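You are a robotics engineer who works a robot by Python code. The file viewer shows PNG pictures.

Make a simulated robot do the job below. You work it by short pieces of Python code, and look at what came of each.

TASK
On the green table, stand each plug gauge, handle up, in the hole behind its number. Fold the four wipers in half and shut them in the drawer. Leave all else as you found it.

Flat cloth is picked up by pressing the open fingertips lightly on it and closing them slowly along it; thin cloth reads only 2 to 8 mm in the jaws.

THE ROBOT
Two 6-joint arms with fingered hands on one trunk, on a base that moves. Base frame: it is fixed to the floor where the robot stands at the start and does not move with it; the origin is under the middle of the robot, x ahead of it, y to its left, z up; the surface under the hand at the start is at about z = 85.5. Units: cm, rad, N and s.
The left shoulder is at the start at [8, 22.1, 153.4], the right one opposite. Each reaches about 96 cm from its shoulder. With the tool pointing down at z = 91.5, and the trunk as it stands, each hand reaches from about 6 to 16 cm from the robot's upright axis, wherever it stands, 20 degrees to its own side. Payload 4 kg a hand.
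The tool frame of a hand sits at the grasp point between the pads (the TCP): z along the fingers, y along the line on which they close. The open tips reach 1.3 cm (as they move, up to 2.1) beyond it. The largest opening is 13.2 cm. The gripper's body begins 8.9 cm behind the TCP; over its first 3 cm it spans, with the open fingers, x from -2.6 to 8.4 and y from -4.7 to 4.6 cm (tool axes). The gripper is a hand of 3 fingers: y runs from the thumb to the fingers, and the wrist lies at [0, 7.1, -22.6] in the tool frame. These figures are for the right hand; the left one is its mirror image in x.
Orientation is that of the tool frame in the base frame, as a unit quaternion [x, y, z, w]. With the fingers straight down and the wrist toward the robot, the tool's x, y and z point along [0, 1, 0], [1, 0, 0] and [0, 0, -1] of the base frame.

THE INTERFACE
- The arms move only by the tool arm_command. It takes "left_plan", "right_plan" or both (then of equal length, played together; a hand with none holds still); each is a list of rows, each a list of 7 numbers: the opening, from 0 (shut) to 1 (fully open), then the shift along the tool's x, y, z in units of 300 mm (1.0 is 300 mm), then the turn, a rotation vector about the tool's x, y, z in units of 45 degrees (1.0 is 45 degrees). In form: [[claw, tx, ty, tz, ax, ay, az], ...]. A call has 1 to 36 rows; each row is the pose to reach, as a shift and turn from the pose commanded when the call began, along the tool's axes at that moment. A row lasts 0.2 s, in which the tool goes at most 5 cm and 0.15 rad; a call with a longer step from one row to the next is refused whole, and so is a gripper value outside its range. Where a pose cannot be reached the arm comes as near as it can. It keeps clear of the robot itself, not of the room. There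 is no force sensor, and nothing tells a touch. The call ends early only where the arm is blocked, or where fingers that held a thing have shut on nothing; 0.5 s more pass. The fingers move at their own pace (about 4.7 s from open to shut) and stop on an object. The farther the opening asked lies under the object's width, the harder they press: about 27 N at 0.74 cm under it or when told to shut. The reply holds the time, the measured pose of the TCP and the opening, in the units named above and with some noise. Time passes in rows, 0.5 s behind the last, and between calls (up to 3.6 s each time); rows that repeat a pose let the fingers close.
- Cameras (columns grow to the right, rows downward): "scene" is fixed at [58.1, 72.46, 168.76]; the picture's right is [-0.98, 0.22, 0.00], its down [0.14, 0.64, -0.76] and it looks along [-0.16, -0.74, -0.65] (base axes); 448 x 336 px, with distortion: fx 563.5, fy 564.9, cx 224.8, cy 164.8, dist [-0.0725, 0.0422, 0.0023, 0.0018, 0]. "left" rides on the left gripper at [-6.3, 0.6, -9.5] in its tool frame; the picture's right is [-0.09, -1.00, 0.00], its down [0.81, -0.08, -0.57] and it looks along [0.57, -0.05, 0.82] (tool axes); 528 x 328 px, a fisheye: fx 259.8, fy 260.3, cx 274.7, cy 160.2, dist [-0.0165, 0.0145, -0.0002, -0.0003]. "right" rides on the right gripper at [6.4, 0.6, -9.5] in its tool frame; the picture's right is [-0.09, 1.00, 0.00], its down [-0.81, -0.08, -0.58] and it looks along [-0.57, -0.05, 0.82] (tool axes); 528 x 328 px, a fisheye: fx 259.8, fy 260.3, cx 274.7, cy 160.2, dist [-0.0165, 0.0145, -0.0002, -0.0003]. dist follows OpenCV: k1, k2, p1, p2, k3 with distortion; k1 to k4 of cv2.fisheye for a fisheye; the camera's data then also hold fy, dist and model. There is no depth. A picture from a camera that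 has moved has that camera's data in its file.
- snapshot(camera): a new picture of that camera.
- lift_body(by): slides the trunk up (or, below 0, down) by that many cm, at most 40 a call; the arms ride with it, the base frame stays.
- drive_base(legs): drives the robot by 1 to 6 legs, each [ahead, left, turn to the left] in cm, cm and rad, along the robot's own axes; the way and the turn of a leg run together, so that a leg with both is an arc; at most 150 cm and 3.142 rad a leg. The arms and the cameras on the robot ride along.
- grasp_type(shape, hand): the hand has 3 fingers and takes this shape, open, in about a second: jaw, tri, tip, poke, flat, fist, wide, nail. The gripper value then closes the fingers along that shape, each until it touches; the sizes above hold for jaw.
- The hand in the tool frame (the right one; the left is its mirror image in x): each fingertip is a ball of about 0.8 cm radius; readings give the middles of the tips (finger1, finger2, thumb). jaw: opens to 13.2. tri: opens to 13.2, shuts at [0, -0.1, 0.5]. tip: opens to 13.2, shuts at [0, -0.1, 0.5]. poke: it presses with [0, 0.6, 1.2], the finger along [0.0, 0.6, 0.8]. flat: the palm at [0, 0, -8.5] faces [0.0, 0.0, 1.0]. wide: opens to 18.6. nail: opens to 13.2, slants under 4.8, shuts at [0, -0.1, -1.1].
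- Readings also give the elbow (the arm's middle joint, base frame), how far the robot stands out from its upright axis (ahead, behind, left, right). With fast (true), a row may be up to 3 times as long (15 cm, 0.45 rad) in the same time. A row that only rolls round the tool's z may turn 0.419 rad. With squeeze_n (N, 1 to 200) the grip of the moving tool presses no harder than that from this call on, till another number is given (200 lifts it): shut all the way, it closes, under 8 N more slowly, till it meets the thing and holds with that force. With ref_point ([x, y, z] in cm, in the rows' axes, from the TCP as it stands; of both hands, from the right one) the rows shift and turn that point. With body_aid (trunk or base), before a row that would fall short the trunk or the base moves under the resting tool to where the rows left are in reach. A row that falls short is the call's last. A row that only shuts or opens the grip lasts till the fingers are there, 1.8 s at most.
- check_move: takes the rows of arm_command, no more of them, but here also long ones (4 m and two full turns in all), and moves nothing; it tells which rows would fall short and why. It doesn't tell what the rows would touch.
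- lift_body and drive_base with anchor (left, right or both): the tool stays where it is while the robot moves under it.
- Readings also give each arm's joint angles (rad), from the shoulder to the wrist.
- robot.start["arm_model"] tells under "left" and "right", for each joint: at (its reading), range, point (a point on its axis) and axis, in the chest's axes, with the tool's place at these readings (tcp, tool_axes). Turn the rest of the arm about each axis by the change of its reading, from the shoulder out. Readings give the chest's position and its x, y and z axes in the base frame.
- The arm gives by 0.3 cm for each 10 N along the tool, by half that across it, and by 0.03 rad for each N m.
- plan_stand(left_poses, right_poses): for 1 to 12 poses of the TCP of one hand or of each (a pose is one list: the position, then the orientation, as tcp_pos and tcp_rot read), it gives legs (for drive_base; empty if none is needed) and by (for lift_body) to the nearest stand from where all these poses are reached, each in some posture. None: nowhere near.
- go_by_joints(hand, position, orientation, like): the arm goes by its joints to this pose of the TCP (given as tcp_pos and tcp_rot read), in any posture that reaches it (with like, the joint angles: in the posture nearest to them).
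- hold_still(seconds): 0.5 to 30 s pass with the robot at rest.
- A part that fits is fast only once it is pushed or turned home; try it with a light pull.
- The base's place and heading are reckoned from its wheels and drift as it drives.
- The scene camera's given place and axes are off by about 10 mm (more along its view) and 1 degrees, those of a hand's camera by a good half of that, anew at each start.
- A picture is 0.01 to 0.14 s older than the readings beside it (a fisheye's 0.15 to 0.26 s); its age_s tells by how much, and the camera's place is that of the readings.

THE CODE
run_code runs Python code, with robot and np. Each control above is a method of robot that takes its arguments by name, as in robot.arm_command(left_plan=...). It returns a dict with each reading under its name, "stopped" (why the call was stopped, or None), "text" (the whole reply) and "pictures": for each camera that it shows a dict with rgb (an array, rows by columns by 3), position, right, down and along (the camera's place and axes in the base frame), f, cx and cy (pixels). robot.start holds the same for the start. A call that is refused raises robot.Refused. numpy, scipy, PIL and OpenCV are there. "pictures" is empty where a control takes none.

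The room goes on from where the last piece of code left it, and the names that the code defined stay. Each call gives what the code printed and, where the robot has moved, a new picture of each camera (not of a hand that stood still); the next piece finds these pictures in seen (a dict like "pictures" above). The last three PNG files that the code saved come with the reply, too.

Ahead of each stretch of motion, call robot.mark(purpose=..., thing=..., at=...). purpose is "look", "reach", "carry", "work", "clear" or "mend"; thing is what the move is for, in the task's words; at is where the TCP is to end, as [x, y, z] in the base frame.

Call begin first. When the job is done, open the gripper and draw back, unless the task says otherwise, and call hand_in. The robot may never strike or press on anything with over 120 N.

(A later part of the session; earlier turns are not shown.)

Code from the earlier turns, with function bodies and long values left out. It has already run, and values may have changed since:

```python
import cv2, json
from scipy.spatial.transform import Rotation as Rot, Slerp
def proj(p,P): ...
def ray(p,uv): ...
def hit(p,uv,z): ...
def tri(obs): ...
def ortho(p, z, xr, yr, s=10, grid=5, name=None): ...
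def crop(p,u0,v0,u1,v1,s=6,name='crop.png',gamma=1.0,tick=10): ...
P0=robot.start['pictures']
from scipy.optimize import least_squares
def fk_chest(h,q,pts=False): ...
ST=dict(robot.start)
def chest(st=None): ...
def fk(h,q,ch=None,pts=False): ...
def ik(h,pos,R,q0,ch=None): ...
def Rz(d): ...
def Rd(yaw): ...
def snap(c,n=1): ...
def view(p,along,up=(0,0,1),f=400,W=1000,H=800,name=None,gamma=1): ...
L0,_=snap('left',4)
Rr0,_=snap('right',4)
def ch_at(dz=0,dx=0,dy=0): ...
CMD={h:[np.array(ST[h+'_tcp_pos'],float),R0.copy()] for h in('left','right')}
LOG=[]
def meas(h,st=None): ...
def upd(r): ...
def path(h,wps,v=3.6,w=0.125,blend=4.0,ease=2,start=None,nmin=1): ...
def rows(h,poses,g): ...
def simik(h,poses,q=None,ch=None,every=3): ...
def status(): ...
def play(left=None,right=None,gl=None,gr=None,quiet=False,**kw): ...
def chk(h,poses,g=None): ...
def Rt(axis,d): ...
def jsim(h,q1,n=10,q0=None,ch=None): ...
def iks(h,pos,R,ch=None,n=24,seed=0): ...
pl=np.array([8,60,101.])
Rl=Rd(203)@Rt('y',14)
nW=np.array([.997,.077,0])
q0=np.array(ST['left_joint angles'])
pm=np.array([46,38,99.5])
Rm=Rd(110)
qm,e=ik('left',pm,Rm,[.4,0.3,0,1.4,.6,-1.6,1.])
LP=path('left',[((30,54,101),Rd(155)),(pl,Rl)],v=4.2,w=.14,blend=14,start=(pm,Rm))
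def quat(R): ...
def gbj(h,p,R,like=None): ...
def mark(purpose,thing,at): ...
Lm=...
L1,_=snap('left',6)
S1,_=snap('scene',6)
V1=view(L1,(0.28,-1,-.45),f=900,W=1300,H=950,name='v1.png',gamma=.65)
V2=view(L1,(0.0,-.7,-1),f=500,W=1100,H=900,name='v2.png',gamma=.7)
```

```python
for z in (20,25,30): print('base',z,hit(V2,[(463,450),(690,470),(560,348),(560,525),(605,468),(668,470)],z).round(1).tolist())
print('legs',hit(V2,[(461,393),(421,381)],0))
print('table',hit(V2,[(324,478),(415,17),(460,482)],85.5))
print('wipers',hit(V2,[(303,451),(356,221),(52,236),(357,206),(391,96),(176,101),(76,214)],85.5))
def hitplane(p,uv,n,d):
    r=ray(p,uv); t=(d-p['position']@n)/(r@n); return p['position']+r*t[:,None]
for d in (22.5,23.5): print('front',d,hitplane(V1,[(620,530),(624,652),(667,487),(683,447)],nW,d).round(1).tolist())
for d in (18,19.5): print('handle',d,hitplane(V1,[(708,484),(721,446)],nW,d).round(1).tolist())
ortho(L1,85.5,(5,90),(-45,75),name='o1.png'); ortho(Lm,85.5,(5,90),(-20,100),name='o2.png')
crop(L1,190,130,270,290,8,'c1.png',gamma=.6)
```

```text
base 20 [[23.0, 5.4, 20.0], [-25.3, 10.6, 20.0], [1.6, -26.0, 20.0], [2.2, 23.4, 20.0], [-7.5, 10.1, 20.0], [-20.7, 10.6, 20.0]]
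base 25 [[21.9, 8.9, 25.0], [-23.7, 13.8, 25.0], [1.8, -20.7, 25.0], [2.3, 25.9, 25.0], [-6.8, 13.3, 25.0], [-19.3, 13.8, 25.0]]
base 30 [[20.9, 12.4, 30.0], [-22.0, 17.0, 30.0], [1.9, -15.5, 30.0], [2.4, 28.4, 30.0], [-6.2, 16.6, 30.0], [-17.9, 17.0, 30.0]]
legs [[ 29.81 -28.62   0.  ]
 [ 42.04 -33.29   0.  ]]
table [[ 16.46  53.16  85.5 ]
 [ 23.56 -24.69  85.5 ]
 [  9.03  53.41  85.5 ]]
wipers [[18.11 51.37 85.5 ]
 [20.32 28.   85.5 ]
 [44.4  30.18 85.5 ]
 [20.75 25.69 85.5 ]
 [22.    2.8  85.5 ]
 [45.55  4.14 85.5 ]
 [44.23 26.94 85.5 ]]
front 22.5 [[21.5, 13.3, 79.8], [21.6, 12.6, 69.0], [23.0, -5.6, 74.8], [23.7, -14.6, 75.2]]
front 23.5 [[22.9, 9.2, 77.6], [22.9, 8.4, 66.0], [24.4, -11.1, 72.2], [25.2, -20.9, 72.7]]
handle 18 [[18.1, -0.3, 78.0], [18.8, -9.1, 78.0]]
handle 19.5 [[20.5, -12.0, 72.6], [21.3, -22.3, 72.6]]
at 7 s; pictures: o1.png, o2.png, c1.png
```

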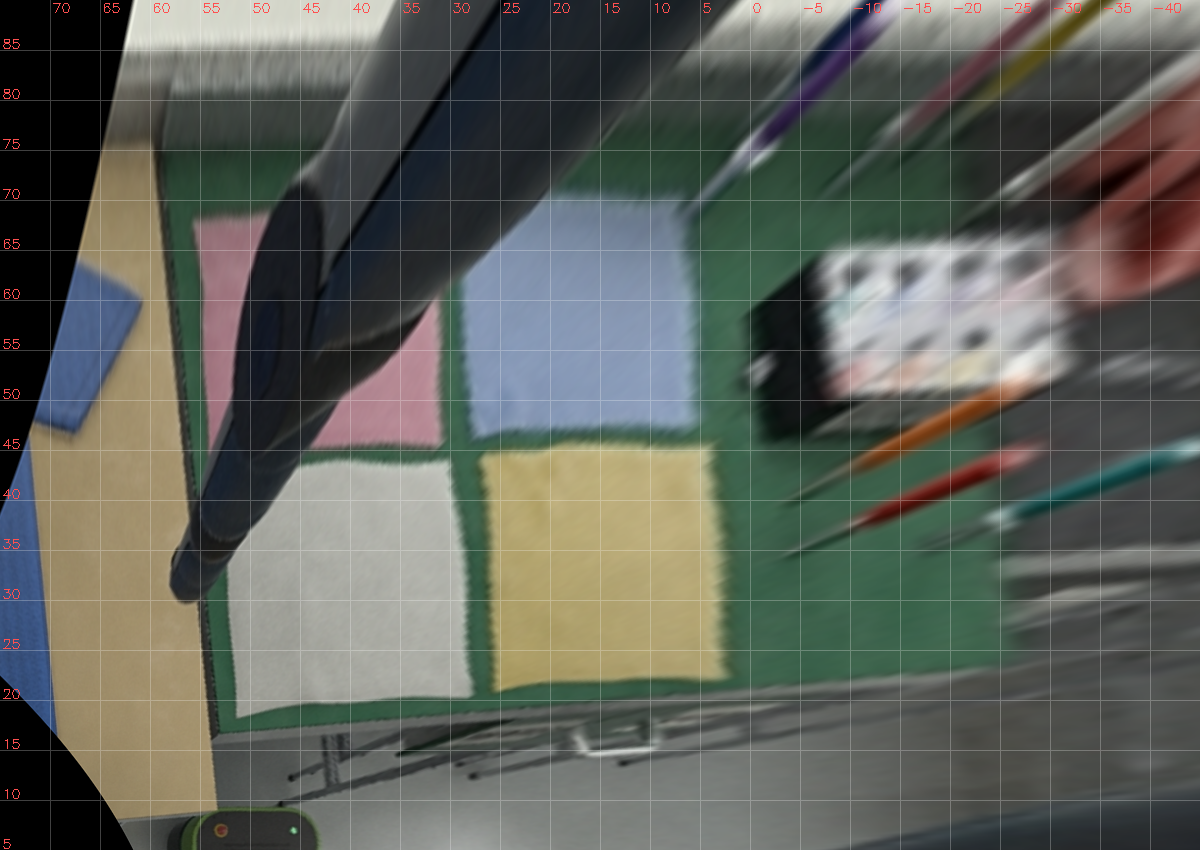

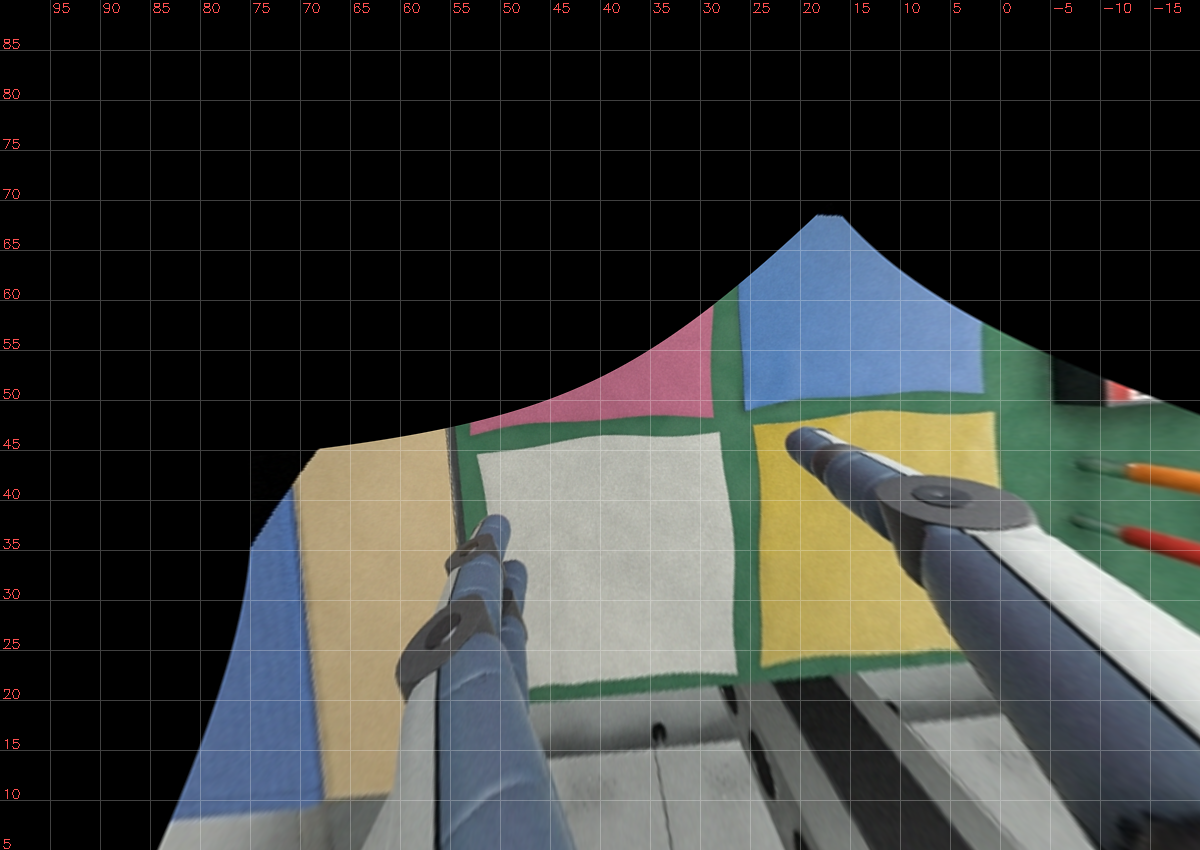

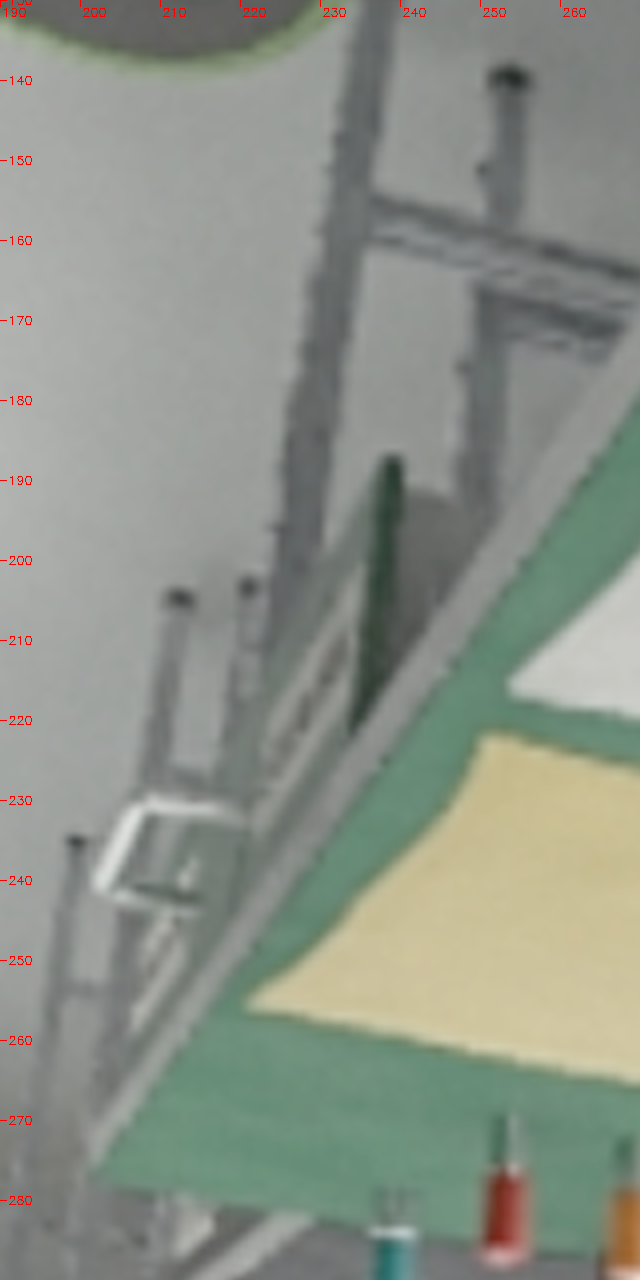

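```python
print(hit(S1,[(224,146),(243.5,189),(215.5,191.5),(79,158),(35,172),(49.5,196.5),(25,239),(65,254)],85.0))
CMD['right'][0]=np.array([59.18,-36.9,93.3])
for wa in [[((59,-35,96),Rd(28)@Rt('x',0)),((56,-26,100),Rd(80))],[((59,-35,96.5),Rd(28)@Rt('x',-7)),((55,-24,100),Rd(85))]]:
    RP=path('right',wa,v=3.6,w=.135); print(len(RP)); q=simik('right',RP); print(wa[0][1][:,2]); chk('right',RP)
```

```text
[[ 35.91 -28.87  85.  ]
 [ 34.96 -13.52  85.  ]
 [ 41.04 -14.06  85.  ]
 [ 69.71 -31.88  85.  ]
 [ 79.65 -29.09  85.  ]
 [ 76.27 -20.22  85.  ]
 [ 80.94  -8.83  85.  ]
 [ 73.08  -3.2   85.  ]]
13
0 [ 59.2 -36.8  93.5] [ 0.24  0.75  0.    0.55 -0.19 -1.98 -0.29] err 0.0 elb [ 35. -29. 129.] wr [ 66. -37. 116.]
2 [ 59.1 -35.9  94.7] [ 0.21  0.69  0.    0.69 -0.32 -2.01 -0.5 ] err 0.36 elb [ 34. -27. 127.] wr [ 66. -34. 117.]
3 [ 59.  -35.4  95.4] [ 0.19  0.66  0.    0.76 -0.39 -2.01 -0.63] err 0.62 elb [ 33. -27. 126.] wr [ 66. -33. 118.]
4 [ 58.9 -34.6  96.1] [ 0.16  0.62  0.    0.85 -0.46 -2.01 -0.76] err 0.77 elb [ 32. -26. 125.] wr [ 65. -31. 118.]
5 [ 58.5 -33.6  96.6] [ 0.13  0.56  0.    0.96 -0.52 -2.01 -0.88] err 0.77 elb [ 31. -25. 124.] wr [ 64. -30. 119.]
6 [ 58.1 -32.3  97.2] [ 0.1   0.51  0.    1.07 -0.57 -2.01 -1.  ] err 0.55 elb [ 29. -24. 123.] wr [ 63. -28. 119.]
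9 [ 56.8 -28.5  98.9] [ 0.    0.39  0.    1.33 -0.68 -1.95 -1.33] err 0.0 elb [ 25. -22. 120.] wr [ 60. -22. 121.]
12 [ 56. -26. 100.] [-0.06  0.32  0.    1.46 -0.72 -1.88 -1.53] err 0.0 elb [ 23. -21. 119.] wr [ 57. -19. 123.]
[ 0.  0. -1.]
right hand would fall short: row 2, 3, 4, 5, 6, 7, 8, 9, 10, 11, 12, 13 (row 2: joint 5 at its end (1 is at the shoulder); short by 0.8 cm and 0.087 rad; another posture of the arm reaches the last pose; with body_aid the robot looks for a place from which the rows are in reach)
right fingertips at the last pose, as now bent (base frame): [[55.9, -18.4, 99.7], [58.3, -18.8, 99.7], [54.5, -33.3, 99.8]]
14
0 [ 59.2 -36.8  93.5] [ 0.25  0.74  0.    0.58 -0.19 -1.98 -0.29] err 0.0 elb [ 35. -29. 128.] wr [ 66. -37. 116.]
2 [ 59.1 -36.   94.9] [ 0.22  0.64  0.    0.8  -0.29 -2.01 -0.52] err 0.61 elb [ 32. -28. 126.] wr [ 65. -35. 117.]
3 [ 59.  -35.5  95.7] [ 0.21  0.58  0.    0.93 -0.35 -2.01 -0.65] err 0.71 elb [ 31. -27. 124.] wr [ 64. -34. 118.]
4 [ 58.9 -34.7  96.4] [ 0.2   0.52  0.    1.06 -0.39 -2.01 -0.78] err 0.48 elb [ 29. -26. 123.] wr [ 63. -33. 119.]
5 [ 58.5 -33.6  96.9] [ 0.16  0.49  0.    1.12 -0.45 -2.01 -0.89] err 0.4 elb [ 28. -25. 122.] wr [ 62. -31. 120.]
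6 [ 58.  -32.3  97.4] [ 0.13  0.45  0.    1.19 -0.5  -2.01 -0.99] err 0.19 elb [ 27. -24. 121.] wr [ 62. -29. 120.]
9 [ 56.5 -28.1  98.7] [ 0.01  0.36  0.    1.37 -0.64 -1.96 -1.3 ] err 0.0 elb [ 25. -22. 120.] wr [ 59. -23. 122.]
12 [ 55.1 -24.3  99.9] [-0.09  0.28  0.    1.51 -0.71 -1.88 -1.55] err 0.0 elb [ 22. -21. 119.] wr [ 56. -17. 122.]
13 [ 55. -24. 100.] [-0.1   0.28  0.    1.52 -0.72 -1.87 -1.57] err 0.0 elb [ 22. -21. 119.] wr [ 56. -17. 123.]
[ 0.11  0.06 -0.99]
right hand would fall short: row 2, 3, 4, 5, 6, 7, 8, 9, 10, 11, 12, 13, 14 (row 2: joint 5 at its end (1 is at the shoulder); short by 0.9 cm and 0.087 rad; another posture of the arm reaches the last pose; with body_aid the robot looks for a place from which the rows are in reach)
right fingertips at the last pose, as now bent (base frame): [[54.3, -16.4, 99.7], [56.6, -16.6, 99.7], [54.2, -31.4, 99.8]]
at 7 s; pictures: scene
```

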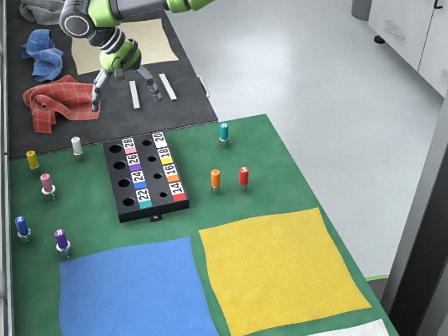

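```python
pa=np.array([55,-22,100.]); Ra=Rd(98)
qa,e=ik('right',pa,Ra,[-.1,.28,0,1.5,-.7,-1.8,-1.6]); print(qa,e); jsim('right',qa)
q0=np.array(ST['right_joint angles']); zmin=min(fk('right',q0+(qa-q0)*s)[0][2] for s in np.linspace(0,1,21)); print(zmin)
if e<.05 and zmin>92.3:
    mark('reach','plug gauge 22',(37,-26,90.5))
    r=gbj('right',pa,Ra,qa); status()
    RA,ps=snap('right',6); print(np.std([q['pictures']['right']['position'] for q in ps],0)); SA,_=snap('scene',4)
    crop(RA,0,0,528,328,3,'c1.png',gamma=.8,tick=20)
```

```text
[-0.15  0.24  0.    1.57 -0.71 -1.76 -1.72] 3.7372326029273795e-14
0.0 [ 58.7 -36.8  93.6] z [-0.  0. -1.] y [ 1. -0. -0.] elb [ 34. -29. 128.] wr [ 66. -37. 116.]
0.1 [ 59.8 -34.8  93.6] z [ 0.05  0.03 -1.  ] y [0.98 0.17 0.05] elb [ 33. -27. 127.] wr [ 66. -34. 116.]
0.2 [ 60.5 -32.9  93.7] z [ 0.08  0.06 -0.99] y [0.94 0.33 0.1 ] elb [ 32. -26. 125.] wr [ 65. -32. 117.]
0.3 [ 60.8 -30.9  94. ] z [ 0.1   0.08 -0.99] y [0.86 0.49 0.13] elb [ 31. -25. 124.] wr [ 65. -29. 117.]
0.4 [ 60.8 -29.1  94.4] z [ 0.11  0.11 -0.99] y [0.76 0.63 0.15] elb [ 30. -24. 123.] wr [ 64. -27. 118.]
0.5 [ 60.4 -27.3  95. ] z [ 0.1   0.12 -0.99] y [0.63 0.76 0.16] elb [ 28. -23. 122.] wr [ 63. -25. 118.]
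0.6 [ 59.8 -25.8  95.7] z [ 0.09  0.12 -0.99] y [0.49 0.86 0.15] elb [ 27. -22. 121.] wr [ 61. -23. 119.]
0.7 [ 58.9 -24.4  96.5] z [ 0.07  0.11 -0.99] y [0.34 0.93 0.13] elb [ 25. -21. 120.] wr [ 60. -20. 120.]
0.8 [ 57.7 -23.4  97.5] z [ 0.04  0.09 -0.99] y [0.18 0.98 0.1 ] elb [ 24. -21. 119.] wr [ 58. -18. 121.]
0.9 [ 56.4 -22.5  98.7] z [ 0.02  0.05 -1.  ] y [0.02 1.   0.05] elb [ 22. -20. 119.] wr [ 56. -17. 122.]
1.0 [ 55. -22. 100.] z [ 0.  0. -1.] y [-0.14  0.99  0.  ] elb [ 20. -20. 118.] wr [ 54. -15. 123.]
93.5728055369497
left [  7.99  60.06 101.01] dcmd [-0.01  0.06  0.01] rot [ 0.16 -0.02  0.01] w 13.19 q [1.787, 0.093, 0.0, 1.777, 0.77, -1.854, 2.075]
right [ 54.99 -21.96  99.99] dcmd [-0.01  0.04 -0.01] rot [ 0.1   0.24 -0.2 ] w 13.19 q [-0.152, 0.234, 0.0, 1.587, -0.714, -1.772, -1.723]
t 10.3 chest [0.2, 0.15, 153.47] base [-0.44, 0.03, -0.0] out [59.0, 29.0, 71.0, 31.0]
[0. 0. 0.]
at 10 s; pictures: scene, right, c1.png
```

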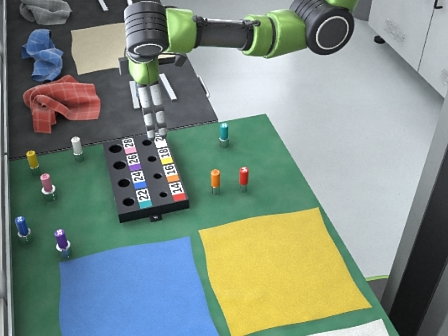

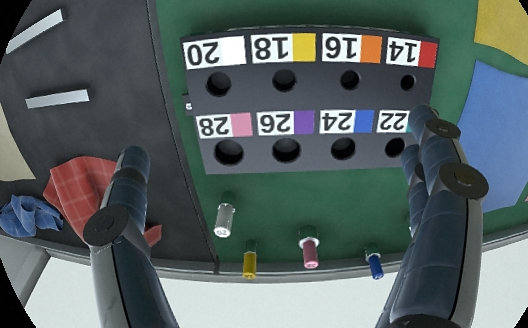

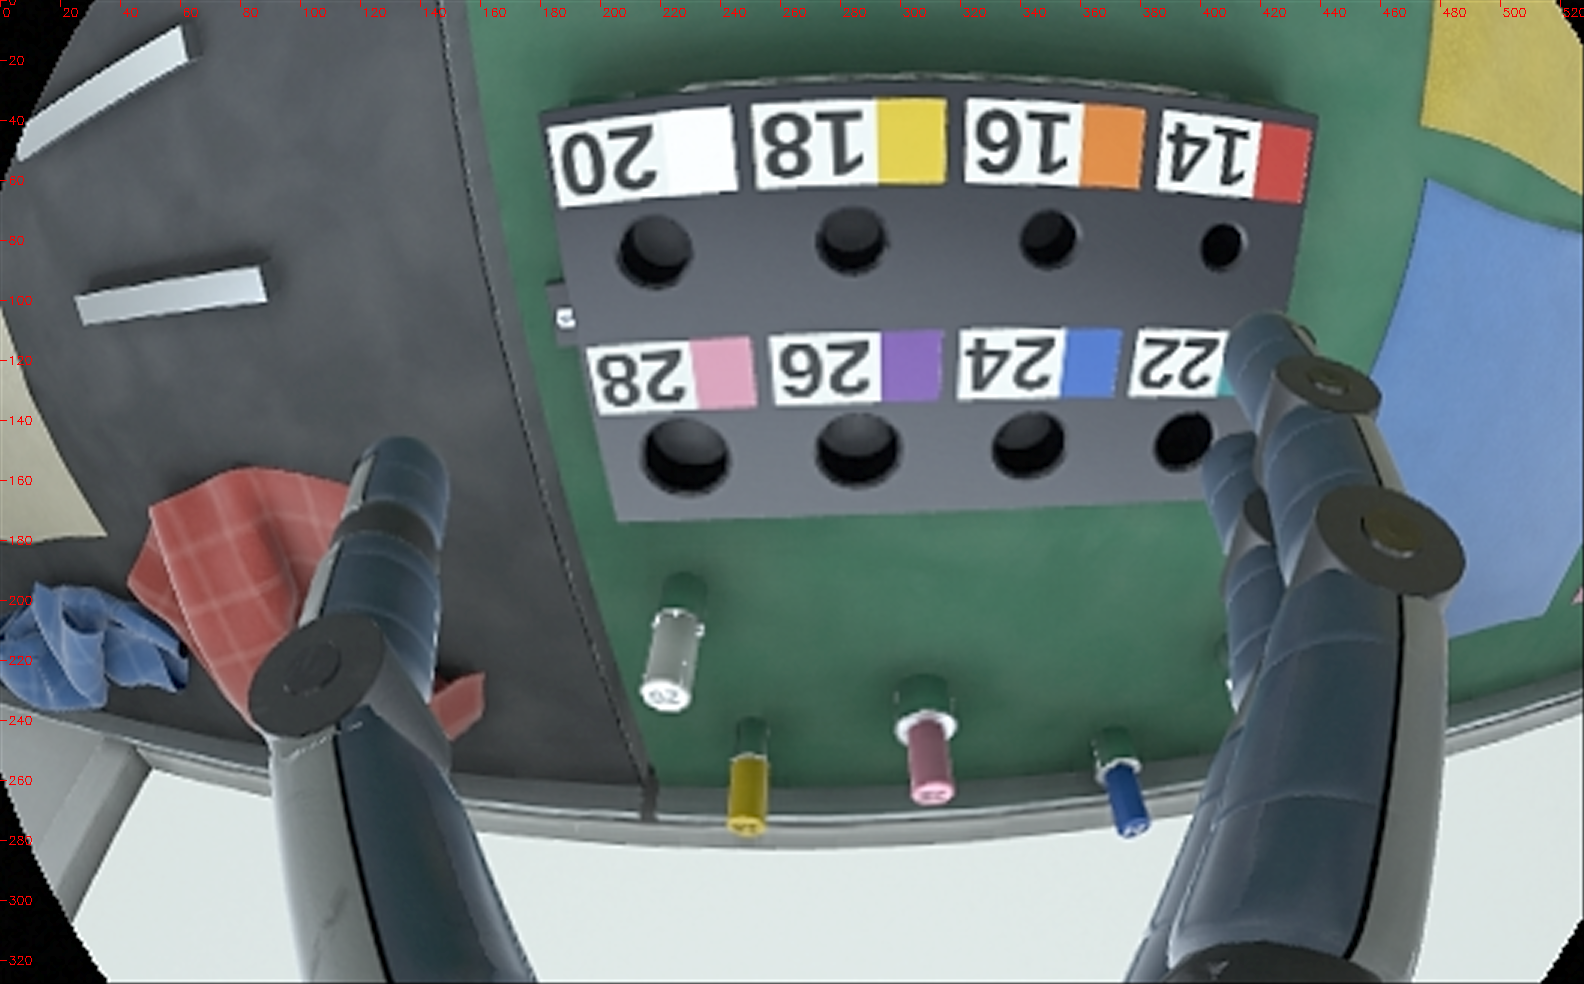

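```python
VIEWS={'R0':Rr0,'RA':RA}
def camtool(p,h='right'):
    return np.array([p['right'],p['down'],p['along']]).T, np.array(p['position'])
Rc,pc=camtool(RA); pmz,Rmz=meas('right')
print('mount by meas',Rmz.T@(pc-pmz),(Rmz.T@Rc).round(4).tolist()); print('mount by cmd',Ra.T@(pc-pa),(Ra.T@Rc).round(4).tolist())
Rc,pc=camtool(P0['right']); pmz,Rmz=meas('right',robot.start); print('start',Rmz.T@(pc-pmz),(Rmz.T@Rc).round(4).tolist())
print(P0['right']['position'],Rr0['position'],P0['right']['along'],Rr0['along'])
pb=np.array([45,-25,99.5]); Rb=Rd(122)
RP=path('right',[(pb,Rb)],v=3.6,w=.13,ease=1.5); print(len(RP)); simik('right',RP)
play(right=RP)
RB,_=snap('right',6); SB,_=snap('scene',4); VIEWS['RB']=RB
Rc,pc=camtool(RB); pmz,Rmz=meas('right')
print('mount by meas',Rmz.T@(pc-pmz),(Rmz.T@Rc).round(4).tolist()); print('mount by cmd',Rb.T@(pc-pb),(Rb.T@Rc).round(4).tolist())
```

```text
mount by meas [ 6.25  0.6  -9.47] [[-0.093, -0.8141, -0.5732], [0.9957, -0.0761, -0.0534], [-0.0002, -0.5757, 0.8176]]
mount by cmd [ 6.21  0.64 -9.49] [[-0.0966, -0.8161, -0.5699], [0.9953, -0.0804, -0.0535], [-0.0021, -0.5724, 0.8199]]
start [ 6.38  0.71 -9.47] [[-0.0929, -0.8148, -0.5723], [0.9957, -0.0754, -0.0541], [0.0011, -0.5747, 0.8183]]
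[ 59.9  -30.54 102.78] [ 59.9  -30.54 102.78] [-0.06 -0.57 -0.82] [-0.06 -0.57 -0.82]
5
0 [ 54.1 -22.3 100. ] [-0.14  0.21  0.    1.61 -0.71 -1.74 -1.76] err 0.0 elb [ 19. -20. 118.] wr [ 53. -15. 123.]
3 [ 45.9 -24.7  99.5] [-0.09 -0.07  0.    1.94 -0.62 -1.54 -2.08] err 0.0 elb [  9. -22. 116.] wr [ 42. -19. 122.]
4 [ 45.  -25.   99.5] [-0.09 -0.11  0.    1.97 -0.61 -1.51 -2.12] err 0.0 elb [  8. -22. 116.] wr [ 41. -19. 122.]
left [  7.95  60.05 101.02] dcmd [-0.05  0.05  0.02] rot [ 0.16 -0.02  0.01] w 13.19 q [1.787, 0.093, 0.0, 1.778, 0.77, -1.854, 2.075]
right [ 45.   -24.97  99.57] dcmd [0.   0.03 0.07] rot [-0.06  0.22 -0.09] w 13.19 q [-0.091, -0.112, 0.0, 1.979, -0.613, -1.52, -2.117]
t 11.8 chest [0.08, 0.13, 153.47] base [-0.44, 0.03, -0.0] out [50.0, 29.0, 71.0, 33.0]
mount by meas [ 6.26  0.54 -9.48] [[-0.0922, -0.8141, -0.5734], [0.9957, -0.0756, -0.0527], [-0.0005, -0.5758, 0.8175]]
mount by cmd [ 6.2   0.56 -9.57] [[-0.0938, -0.8162, -0.5702], [0.9956, -0.0776, -0.0528], [-0.0012, -0.5726, 0.8198]]
at 12 s; pictures: scene, right
```

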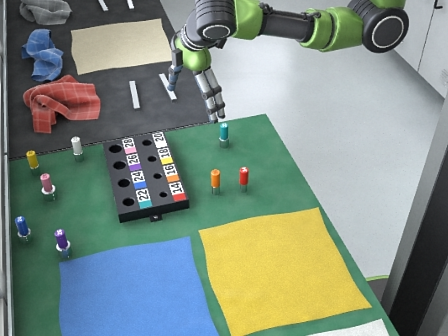

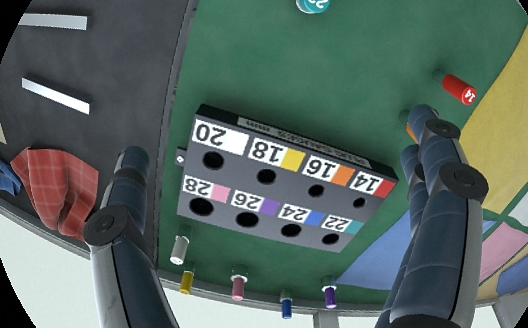

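```python
crop(RB,160,80,420,328,5,'c1.png',gamma=.8); crop(RA,170,10,450,290,5,'c2.png',gamma=.8); crop(RB,280,0,528,160,5,'c3.png',gamma=.8)
```

```text
at 12 s; pictures: c1.png, c2.png, c3.png
```

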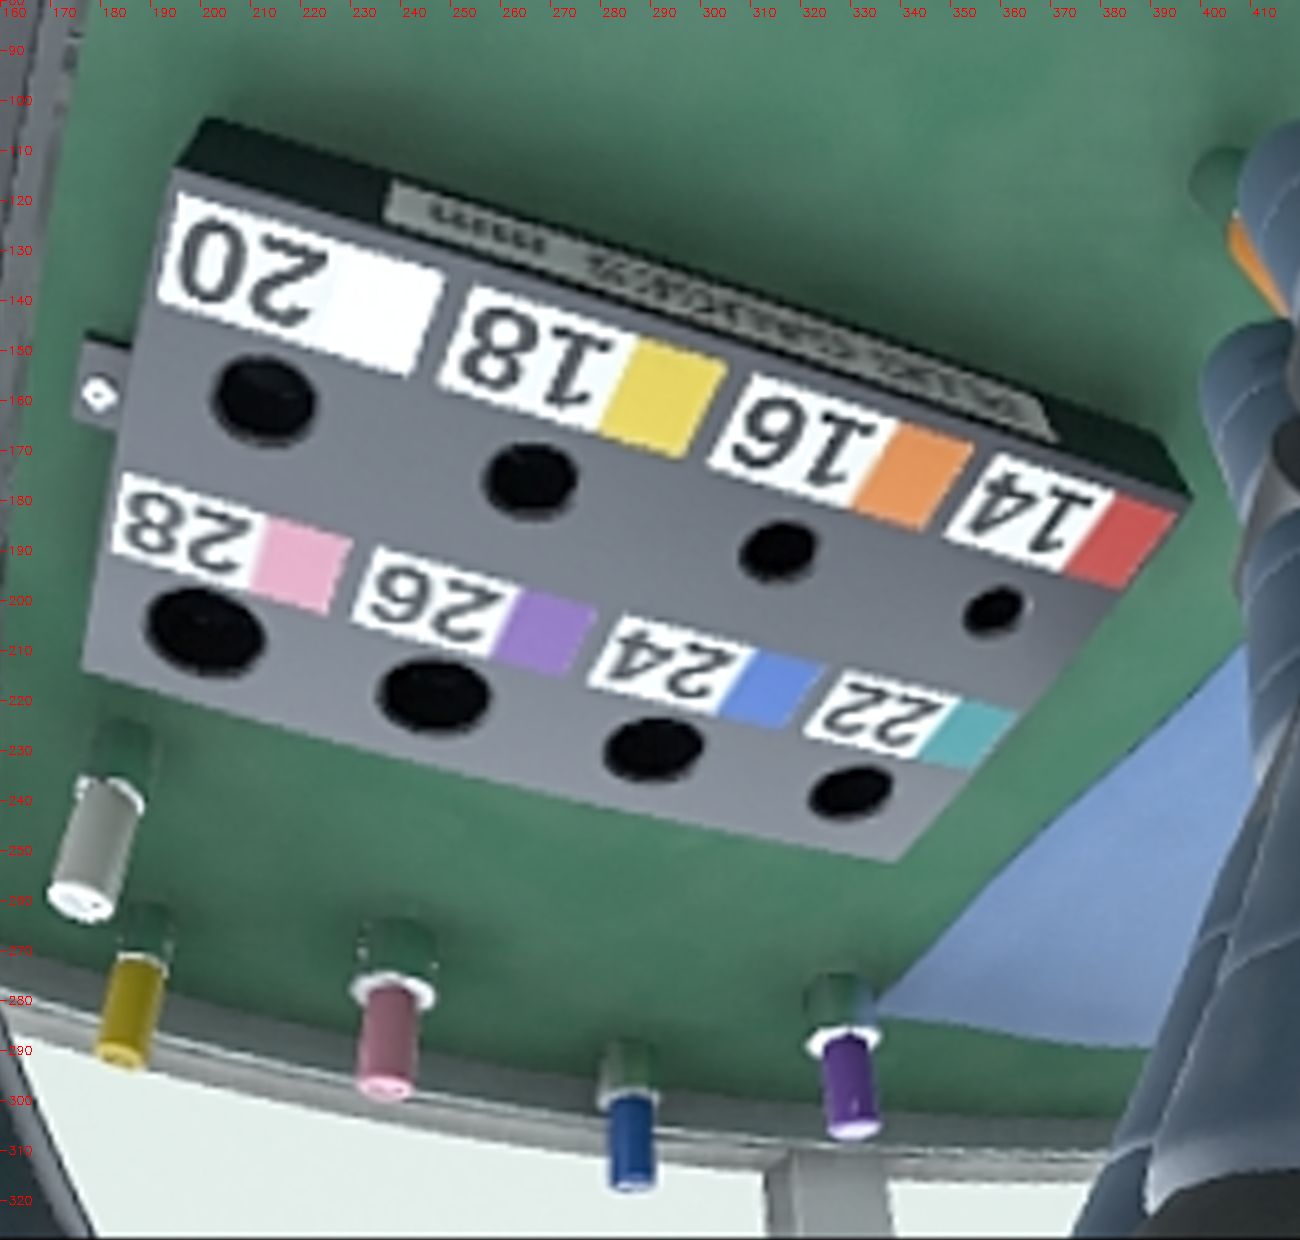

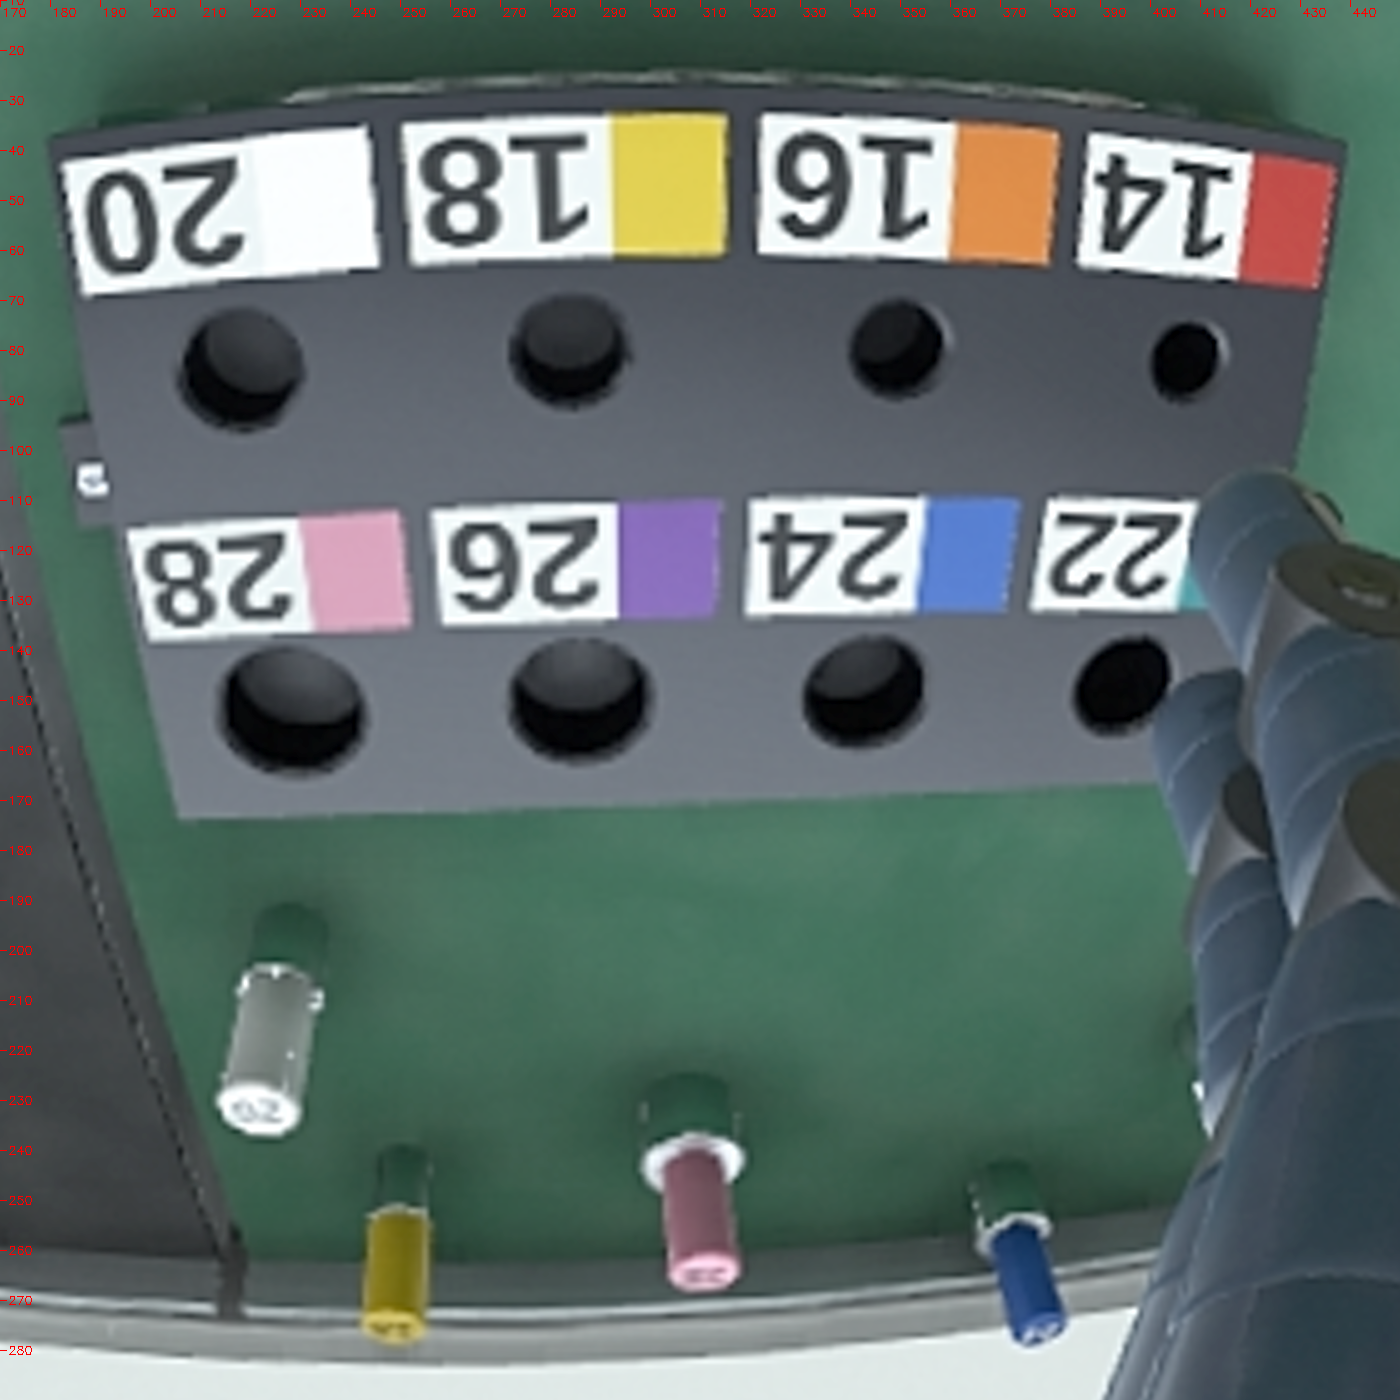

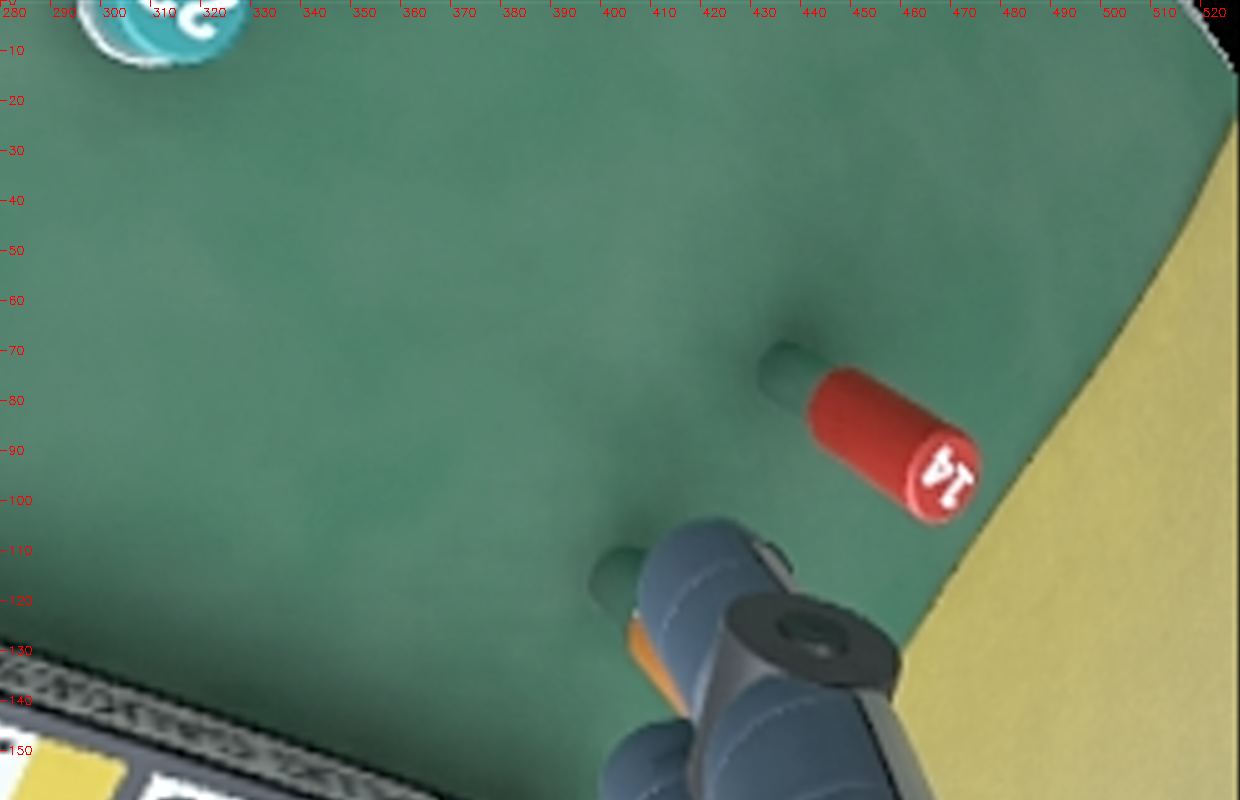

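```python
def toolpose_at(t):  # readings by time
    return [l for l in LOG if abs(l['t']-t)<.06][-1]
RA['tool']=meas('right',toolpose_at(10.3)); RB['tool']=meas('right',toolpose_at(11.8)); Rr0['tool']=meas('right',robot.start)
MN={'right':(np.array([6.26,.58,-9.48]),(RB['tool'][1].T@camtool(RB)[0]))}
u,_,vt=np.linalg.svd(MN['right'][1]); MN['right']=(MN['right'][0],u@vt)
def withpose(p,pos,Rc):
    q=dict(p); q['position']=pos; q['right'],q['down'],q['along']=Rc.T; return q
def handcam(p,m,h='right',d=None):
    tp,tR=p['tool']
    if d is not None: tp=tp+d[:3]; tR=Rot.from_rotvec(d[3:]).as_matrix()@tR
    return withpose(p,tp+tR@(MN[h][0]+m[:3]),tR@Rot.from_rotvec(m[3:6]).as_matrix()@MN[h][1])
def scenecam(p,m):
    Rc,pc=camtool(P0['scene']); return withpose(p,pc+m[:3],Rot.from_rotvec(m[3:6]).as_matrix()@Rc)
def cv(d,off,s): return {k:np.array(v)/s+off for k,v in d.items()}
OB={}
OB['RB']=cv(dict(h20=(265,400),h18=(531,481),h16=(778,551),h14=(994,611),h28=(206,632),h26=(435,696),h24=(654,749),h22=(850,792),bNR=(173,166),bNL=(1193,498),bFL=(897,862),bFR=(82,667),g20=(81,900),g18=(122,1058),g28=(386,1087),g24=(633,1185),g26=(854,1130),wBfr=(875,1008)),(160,80),5)
OB['RB'].update(cv(dict(g14=(943,476)),(280,0),5))
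OB['RA']=cv(dict(h20=(241,369),h18=(569,350),h16=(899,349),h14=(1187,361),h28=(293,709),h26=(581,700),h24=(864,691),h22=(1123,685),bNR=(48,139),bNL=(1347,143),bFR=(180,820),g20=(259,1109),g18=(393,1328),g28=(704,1272),g24=(1039,1332)),(170,10),5)
OB['RA'].update(cv(dict(wYfr=(1421,127),wBnr=(1427,178)),(0,0),3))
OB['S']=cv(dict(h28=(575,191),h26=(596,274),h24=(618,363),h22=(640,458),h20=(733,161),h18=(759,242),h16=(786,329),h14=(814,421),g22=(1119,74),g16=(1076,306),g14=(1218,296),g20=(377,143),g18=(152,212),g28=(223,328),g24=(98,543),g26=(296,609),bNL=(942,446),bFL=(593,521),bFR=(513,167),wYfr=(989,600),wBnr=(946,629),wBfr=(294,762),tNR=(1327,20)),(0,110),5)
VIEWS['S']=S1
CLS={'h':0,'b':0,'L':0,'g':1,'w':2,'t':2}
def BA(OB,wt={},verbose=True):
    names=sorted({k for o in OB.values() for k in o}); vs=list(OB); hv=[v for v in vs if v[0]!='S']
    Z0=np.array([87.6,91.7,85.]); X0=[]
    for n in names:
        v=[v for v in vs if n in OB[v]][0]; X0.append(hit(VIEWS[v],OB[v][n],Z0[CLS[n[0]]])[:2])
    x0=np.r_[np.zeros(18),Z0,np.zeros(6*len(hv)),np.ravel(X0)]; o=21+6*len(hv)
    idx={v:[names.index(n) for n in OB[v]] for v in vs}; uv={v:np.array(list(OB[v].values())) for v in vs}
    sg={v:np.array([.15 if n[0]=='L' else .45 for n in OB[v]])[:,None] for v in vs}
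    cl=np.array([CLS[n[0]] for n in names])
    def cams(x):
        return {v:(scenecam(VIEWS[v],x[12:18]) if v[0]=='S' else handcam(VIEWS[v],x[:6] if v[0]=='R' else x[6:12],'right' if v[0]=='R' else 'left',x[21+6*hv.index(v):27+6*hv.index(v)])) for v in vs}
    def f(x,split=False):
        P=np.c_[x[o:].reshape(-1,2),x[18:21][cl]]; C=cams(x)
        rs={v:(proj(C[v],P[idx[v]])-uv[v]) for v in vs}
        if split: return rs,P,C
        pr=[x[:3]/.4,x[3:6]/.01,x[6:9]/.4,x[9:12]/.01,x[12:15]/1.2,x[15:18]/.018,(x[21:o].reshape(-1,6)/np.array([.06,.06,.06,.0015,.0015,.0015])).ravel()]
        return np.concatenate([(rs[v]/sg[v]).ravel() for v in vs]+pr)
    r=least_squares(f,x0,loss='soft_l1',f_scale=2,x_scale='jac'); rs,P,C=f(r.x,True)
    sd=np.sqrt(np.diag(np.linalg.inv(r.jac.T@r.jac)))
    if verbose:
        for a,n in((0,'right'),(6,'left'),(12,'scene')): print(n,r.x[a:a+3],np.degrees(r.x[a+3:a+6]),'sd',sd[a:a+3],np.degrees(sd[a+3:a+6]))
        print('z block,gauge top,table',r.x[18:21],sd[18:21])
        for v in vs:
            e=np.linalg.norm(rs[v],axis=1); print(v,len(e),'rms',np.sqrt((e**2).mean()).round(2),'worst',list(OB[v])[e.argmax()],e.max().round(1), '' if v[0]=='S' else (r.x[21+6*hv.index(v):27+6*hv.index(v)]*[1,1,1,57.3,57.3,57.3]))
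    return r.x,dict(zip(names,P)),C
MN['left']=(np.array([-6.3,.6,-9.5]),meas('left',robot.start)[1].T@camtool(L0)[0]); u,_,vt=np.linalg.svd(MN['left'][1]); MN['left']=(MN['left'][0],u@vt)
XB,PT,CC=BA(OB)
for k,v in PT.items(): print(k,v)
```

```text
right [ 0.33 -0.67  0.04] [ 0.16 -0.02  0.3 ] sd [0.26 0.3  0.39] [0.2  0.17 0.45]
left [-0.  0. -0.] [ 0.  0. -0.] sd [0.4 0.4 0.4] [0.57 0.57 0.57]
scene [0.66 0.78 0.33] [0.76 0.01 0.72] sd [0.91 1.1  0.74] [0.22 0.29 0.41]
z block,gauge top,table [87.65 91.15 85.28] [0.47 0.45 0.48]
RB 19 rms 0.34 worst wBfr 0.9 [ 0.03 -0.    0.03  0.04 -0.01 -0.64]
RA 17 rms 0.24 worst g24 0.5 [-0.03  0.   -0.03 -0.03  0.02  0.49]
S 23 rms 0.35 worst bFR 0.9 
bFL [63.6  -6.39 87.65]
bFR [ 65.84 -29.68  87.65]
bNL [49.27 -7.76 87.65]
bNR [ 51.43 -31.    87.65]
g14 [ 37.08 -10.67  91.15]
g16 [ 42.99 -11.21  91.15]
g18 [ 80.9  -25.09  91.15]
g20 [ 71.26 -27.88  91.15]
g22 [ 38.1  -26.15  91.15]
g24 [82.   -5.64 91.15]
g26 [74.49 -0.73 91.15]
g28 [ 77.58 -16.9   91.15]
h14 [ 54.17 -10.26  87.65]
h16 [ 54.7  -16.09  87.65]
h18 [ 55.22 -21.92  87.65]
h20 [ 55.73 -27.7   87.65]
h22 [61.39 -9.63 87.65]
h24 [ 61.89 -15.46  87.65]
h26 [ 62.42 -21.23  87.65]
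h28 [ 62.92 -27.03  87.65]
tNR [ 25.47 -35.89  85.28]
wBfr [75.5   1.7  85.28]
wBnr [50.4  -0.17 85.28]
wYfr [48.55 -1.18 85.28]
at 12 s; pictures: none, as the robot has not moved
```

```python
RB2,ps=snap('right',4)
print(RB2['position'],RB['position'],RB2['right']-RB['right'],[q['pictures']['right']['age_s'] for q in ps])
def shift(a,b,box):
    u0,v0,u1,v1=box
    A=cv2.cvtColor(a,cv2.COLOR_RGB2GRAY).astype(np.float32);B=cv2.cvtColor(b,cv2.COLOR_RGB2GRAY).astype(np.float32)
    return np.round(cv2.phaseCorrelate(A[v0:v1,u0:u1].copy(),B[v0:v1,u0:u1].copy(),cv2.createHanningWindow((u1-u0,v1-v0),cv2.CV_32F))[0],2)
for box in [(180,110,270,200),(300,150,390,240),(10,60,100,130)]:
    print(shift(RB['rgb'],RB2['rgb'],box),shift(seen['right']['rgb'],RB2['rgb'],box))
print(np.abs(ps[0]['pictures']['right']['rgb'].astype(int)-ps[1]['pictures']['right']['rgb']).mean(), seen['right']['position'],seen['right']['age_s'])
```

```text
[ 39.44 -27.81 109.07] [ 39.44 -27.81 109.07] [0. 0. 0.] [0.245, 0.245, 0.245, 0.245]
[-0.02 -0.01] [-0.01 -0.01]
[-0. -0.] [ 0.   -0.01]
[-0.02 -0.03] [-0.01 -0.  ]
2.158990822862774 [ 39.44 -27.81 109.07] 0.245
at 12 s; pictures: none, as the robot has not moved
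```

```python
r=robot.hold_still(seconds=0.5); upd(r); status()
RB2,ps=snap('right',6); RB2['tool']=meas('right')
print(RB2['position'],RB['position'],(RB2['right']-RB['right'])*57.3,RB2['age_s'])
for box in [(180,110,270,200),(300,150,390,240),(10,60,100,130)]:
    print(shift(RB['rgb'],RB2['rgb'],box))
```

```text
left [  7.97  60.05 101.02] dcmd [-0.03  0.05  0.02] rot [ 0.16 -0.02  0.01] w 13.19 q [1.787, 0.093, 0.0, 1.778, 0.77, -1.854, 2.075]
right [ 44.97 -24.98  99.54] dcmd [-0.03  0.02  0.04] rot [-0.06  0.22 -0.09] w 13.19 q [-0.091, -0.113, 0.0, 1.979, -0.613, -1.52, -2.117]
t 12.3 chest [0.12, 0.13, 153.47] base [-0.44, 0.03, -0.0] out [50.0, 29.0, 71.0, 33.0]
[ 39.42 -27.81 109.05] [ 39.44 -27.81 109.07] [ 0.01  0.01 -0.01] 0.254
[-1.78  3.93]
[-3.89  5.29]
[-0.65  0.02]
at 12 s; pictures: scene
```

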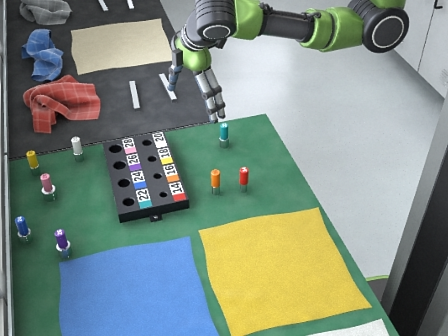

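```python
VIEWS['RB2']=RB2
def look(h='right',rest=0.5,n=5,name=None):
    pre=meas(h)
    if rest: upd(robot.hold_still(seconds=rest))
    p,_=snap(h,n); p['tool']=meas(h); p['cmd']=[CMD[h][0].copy(),CMD[h][1].copy()]; p['tips']=np.array(ST[h+'_fingertips']); p['w']=ST[h+'_width']; p['q']=np.array(ST[h+'_joint angles'])
    if name: VIEWS[name]=p
    return p
RB2['tips']=np.array(ST['right_fingertips'])
L2=look('left',0,6,'L2')
YAW=135; RG=Rd(YAW)
tg=np.array([38.1,-26.15,95.5])
RP=path('right',[(tg+[1,0,2.5],RG),(tg,RG)],v=1.2,w=.05,ease=2); print(len(RP)); simik('right',RP,every=6)
play(right=RP,gr=4.6/13.2)
RC=look('right',1.0,name='RC'); print(ST['right_width'],ST['right_fingertips'])
crop(RC,0,0,528,328,3,'c1.png',gamma=.8,tick=20)
```

```text
10
0 [ 44.7 -25.1  99.4] [-0.08 -0.11  0.    1.97 -0.6  -1.5  -2.13] err 0.0 elb [  7. -22. 116.] wr [ 41. -19. 122.]
6 [ 39.  -26.1  97.5] [-0.03 -0.31  0.    2.09 -0.51 -1.29 -2.31] err 0.0 elb [ -0. -22. 117.] wr [ 34. -21. 120.]
9 [ 38.1 -26.2  95.5] [-0.03 -0.34  0.    2.05 -0.52 -1.24 -2.28] err 0.0 elb [ -1. -22. 117.] wr [ 33. -21. 118.]
left [  7.94  60.05 101.02] dcmd [-0.06  0.05  0.02] rot [ 0.16 -0.02  0.01] w 13.19 q [1.787, 0.093, 0.0, 1.778, 0.77, -1.854, 2.075]
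right [ 38.04 -26.14  95.54] dcmd [-0.06  0.01  0.04] rot [-0.19  0.17 -0.08] w 4.61 q [-0.037, -0.351, 0.0, 2.065, -0.522, -1.244, -2.271]
t 15.2 chest [0.07, 0.13, 153.47] base [-0.44, 0.03, -0.0] out [44.0, 29.0, 71.0, 33.0]
4.61 [[1.18, 3.1, 0.48], [-1.21, 3.07, 0.46], [-0.05, -3.16, 0.41]]
at 16 s; pictures: scene, right, c1.png
```

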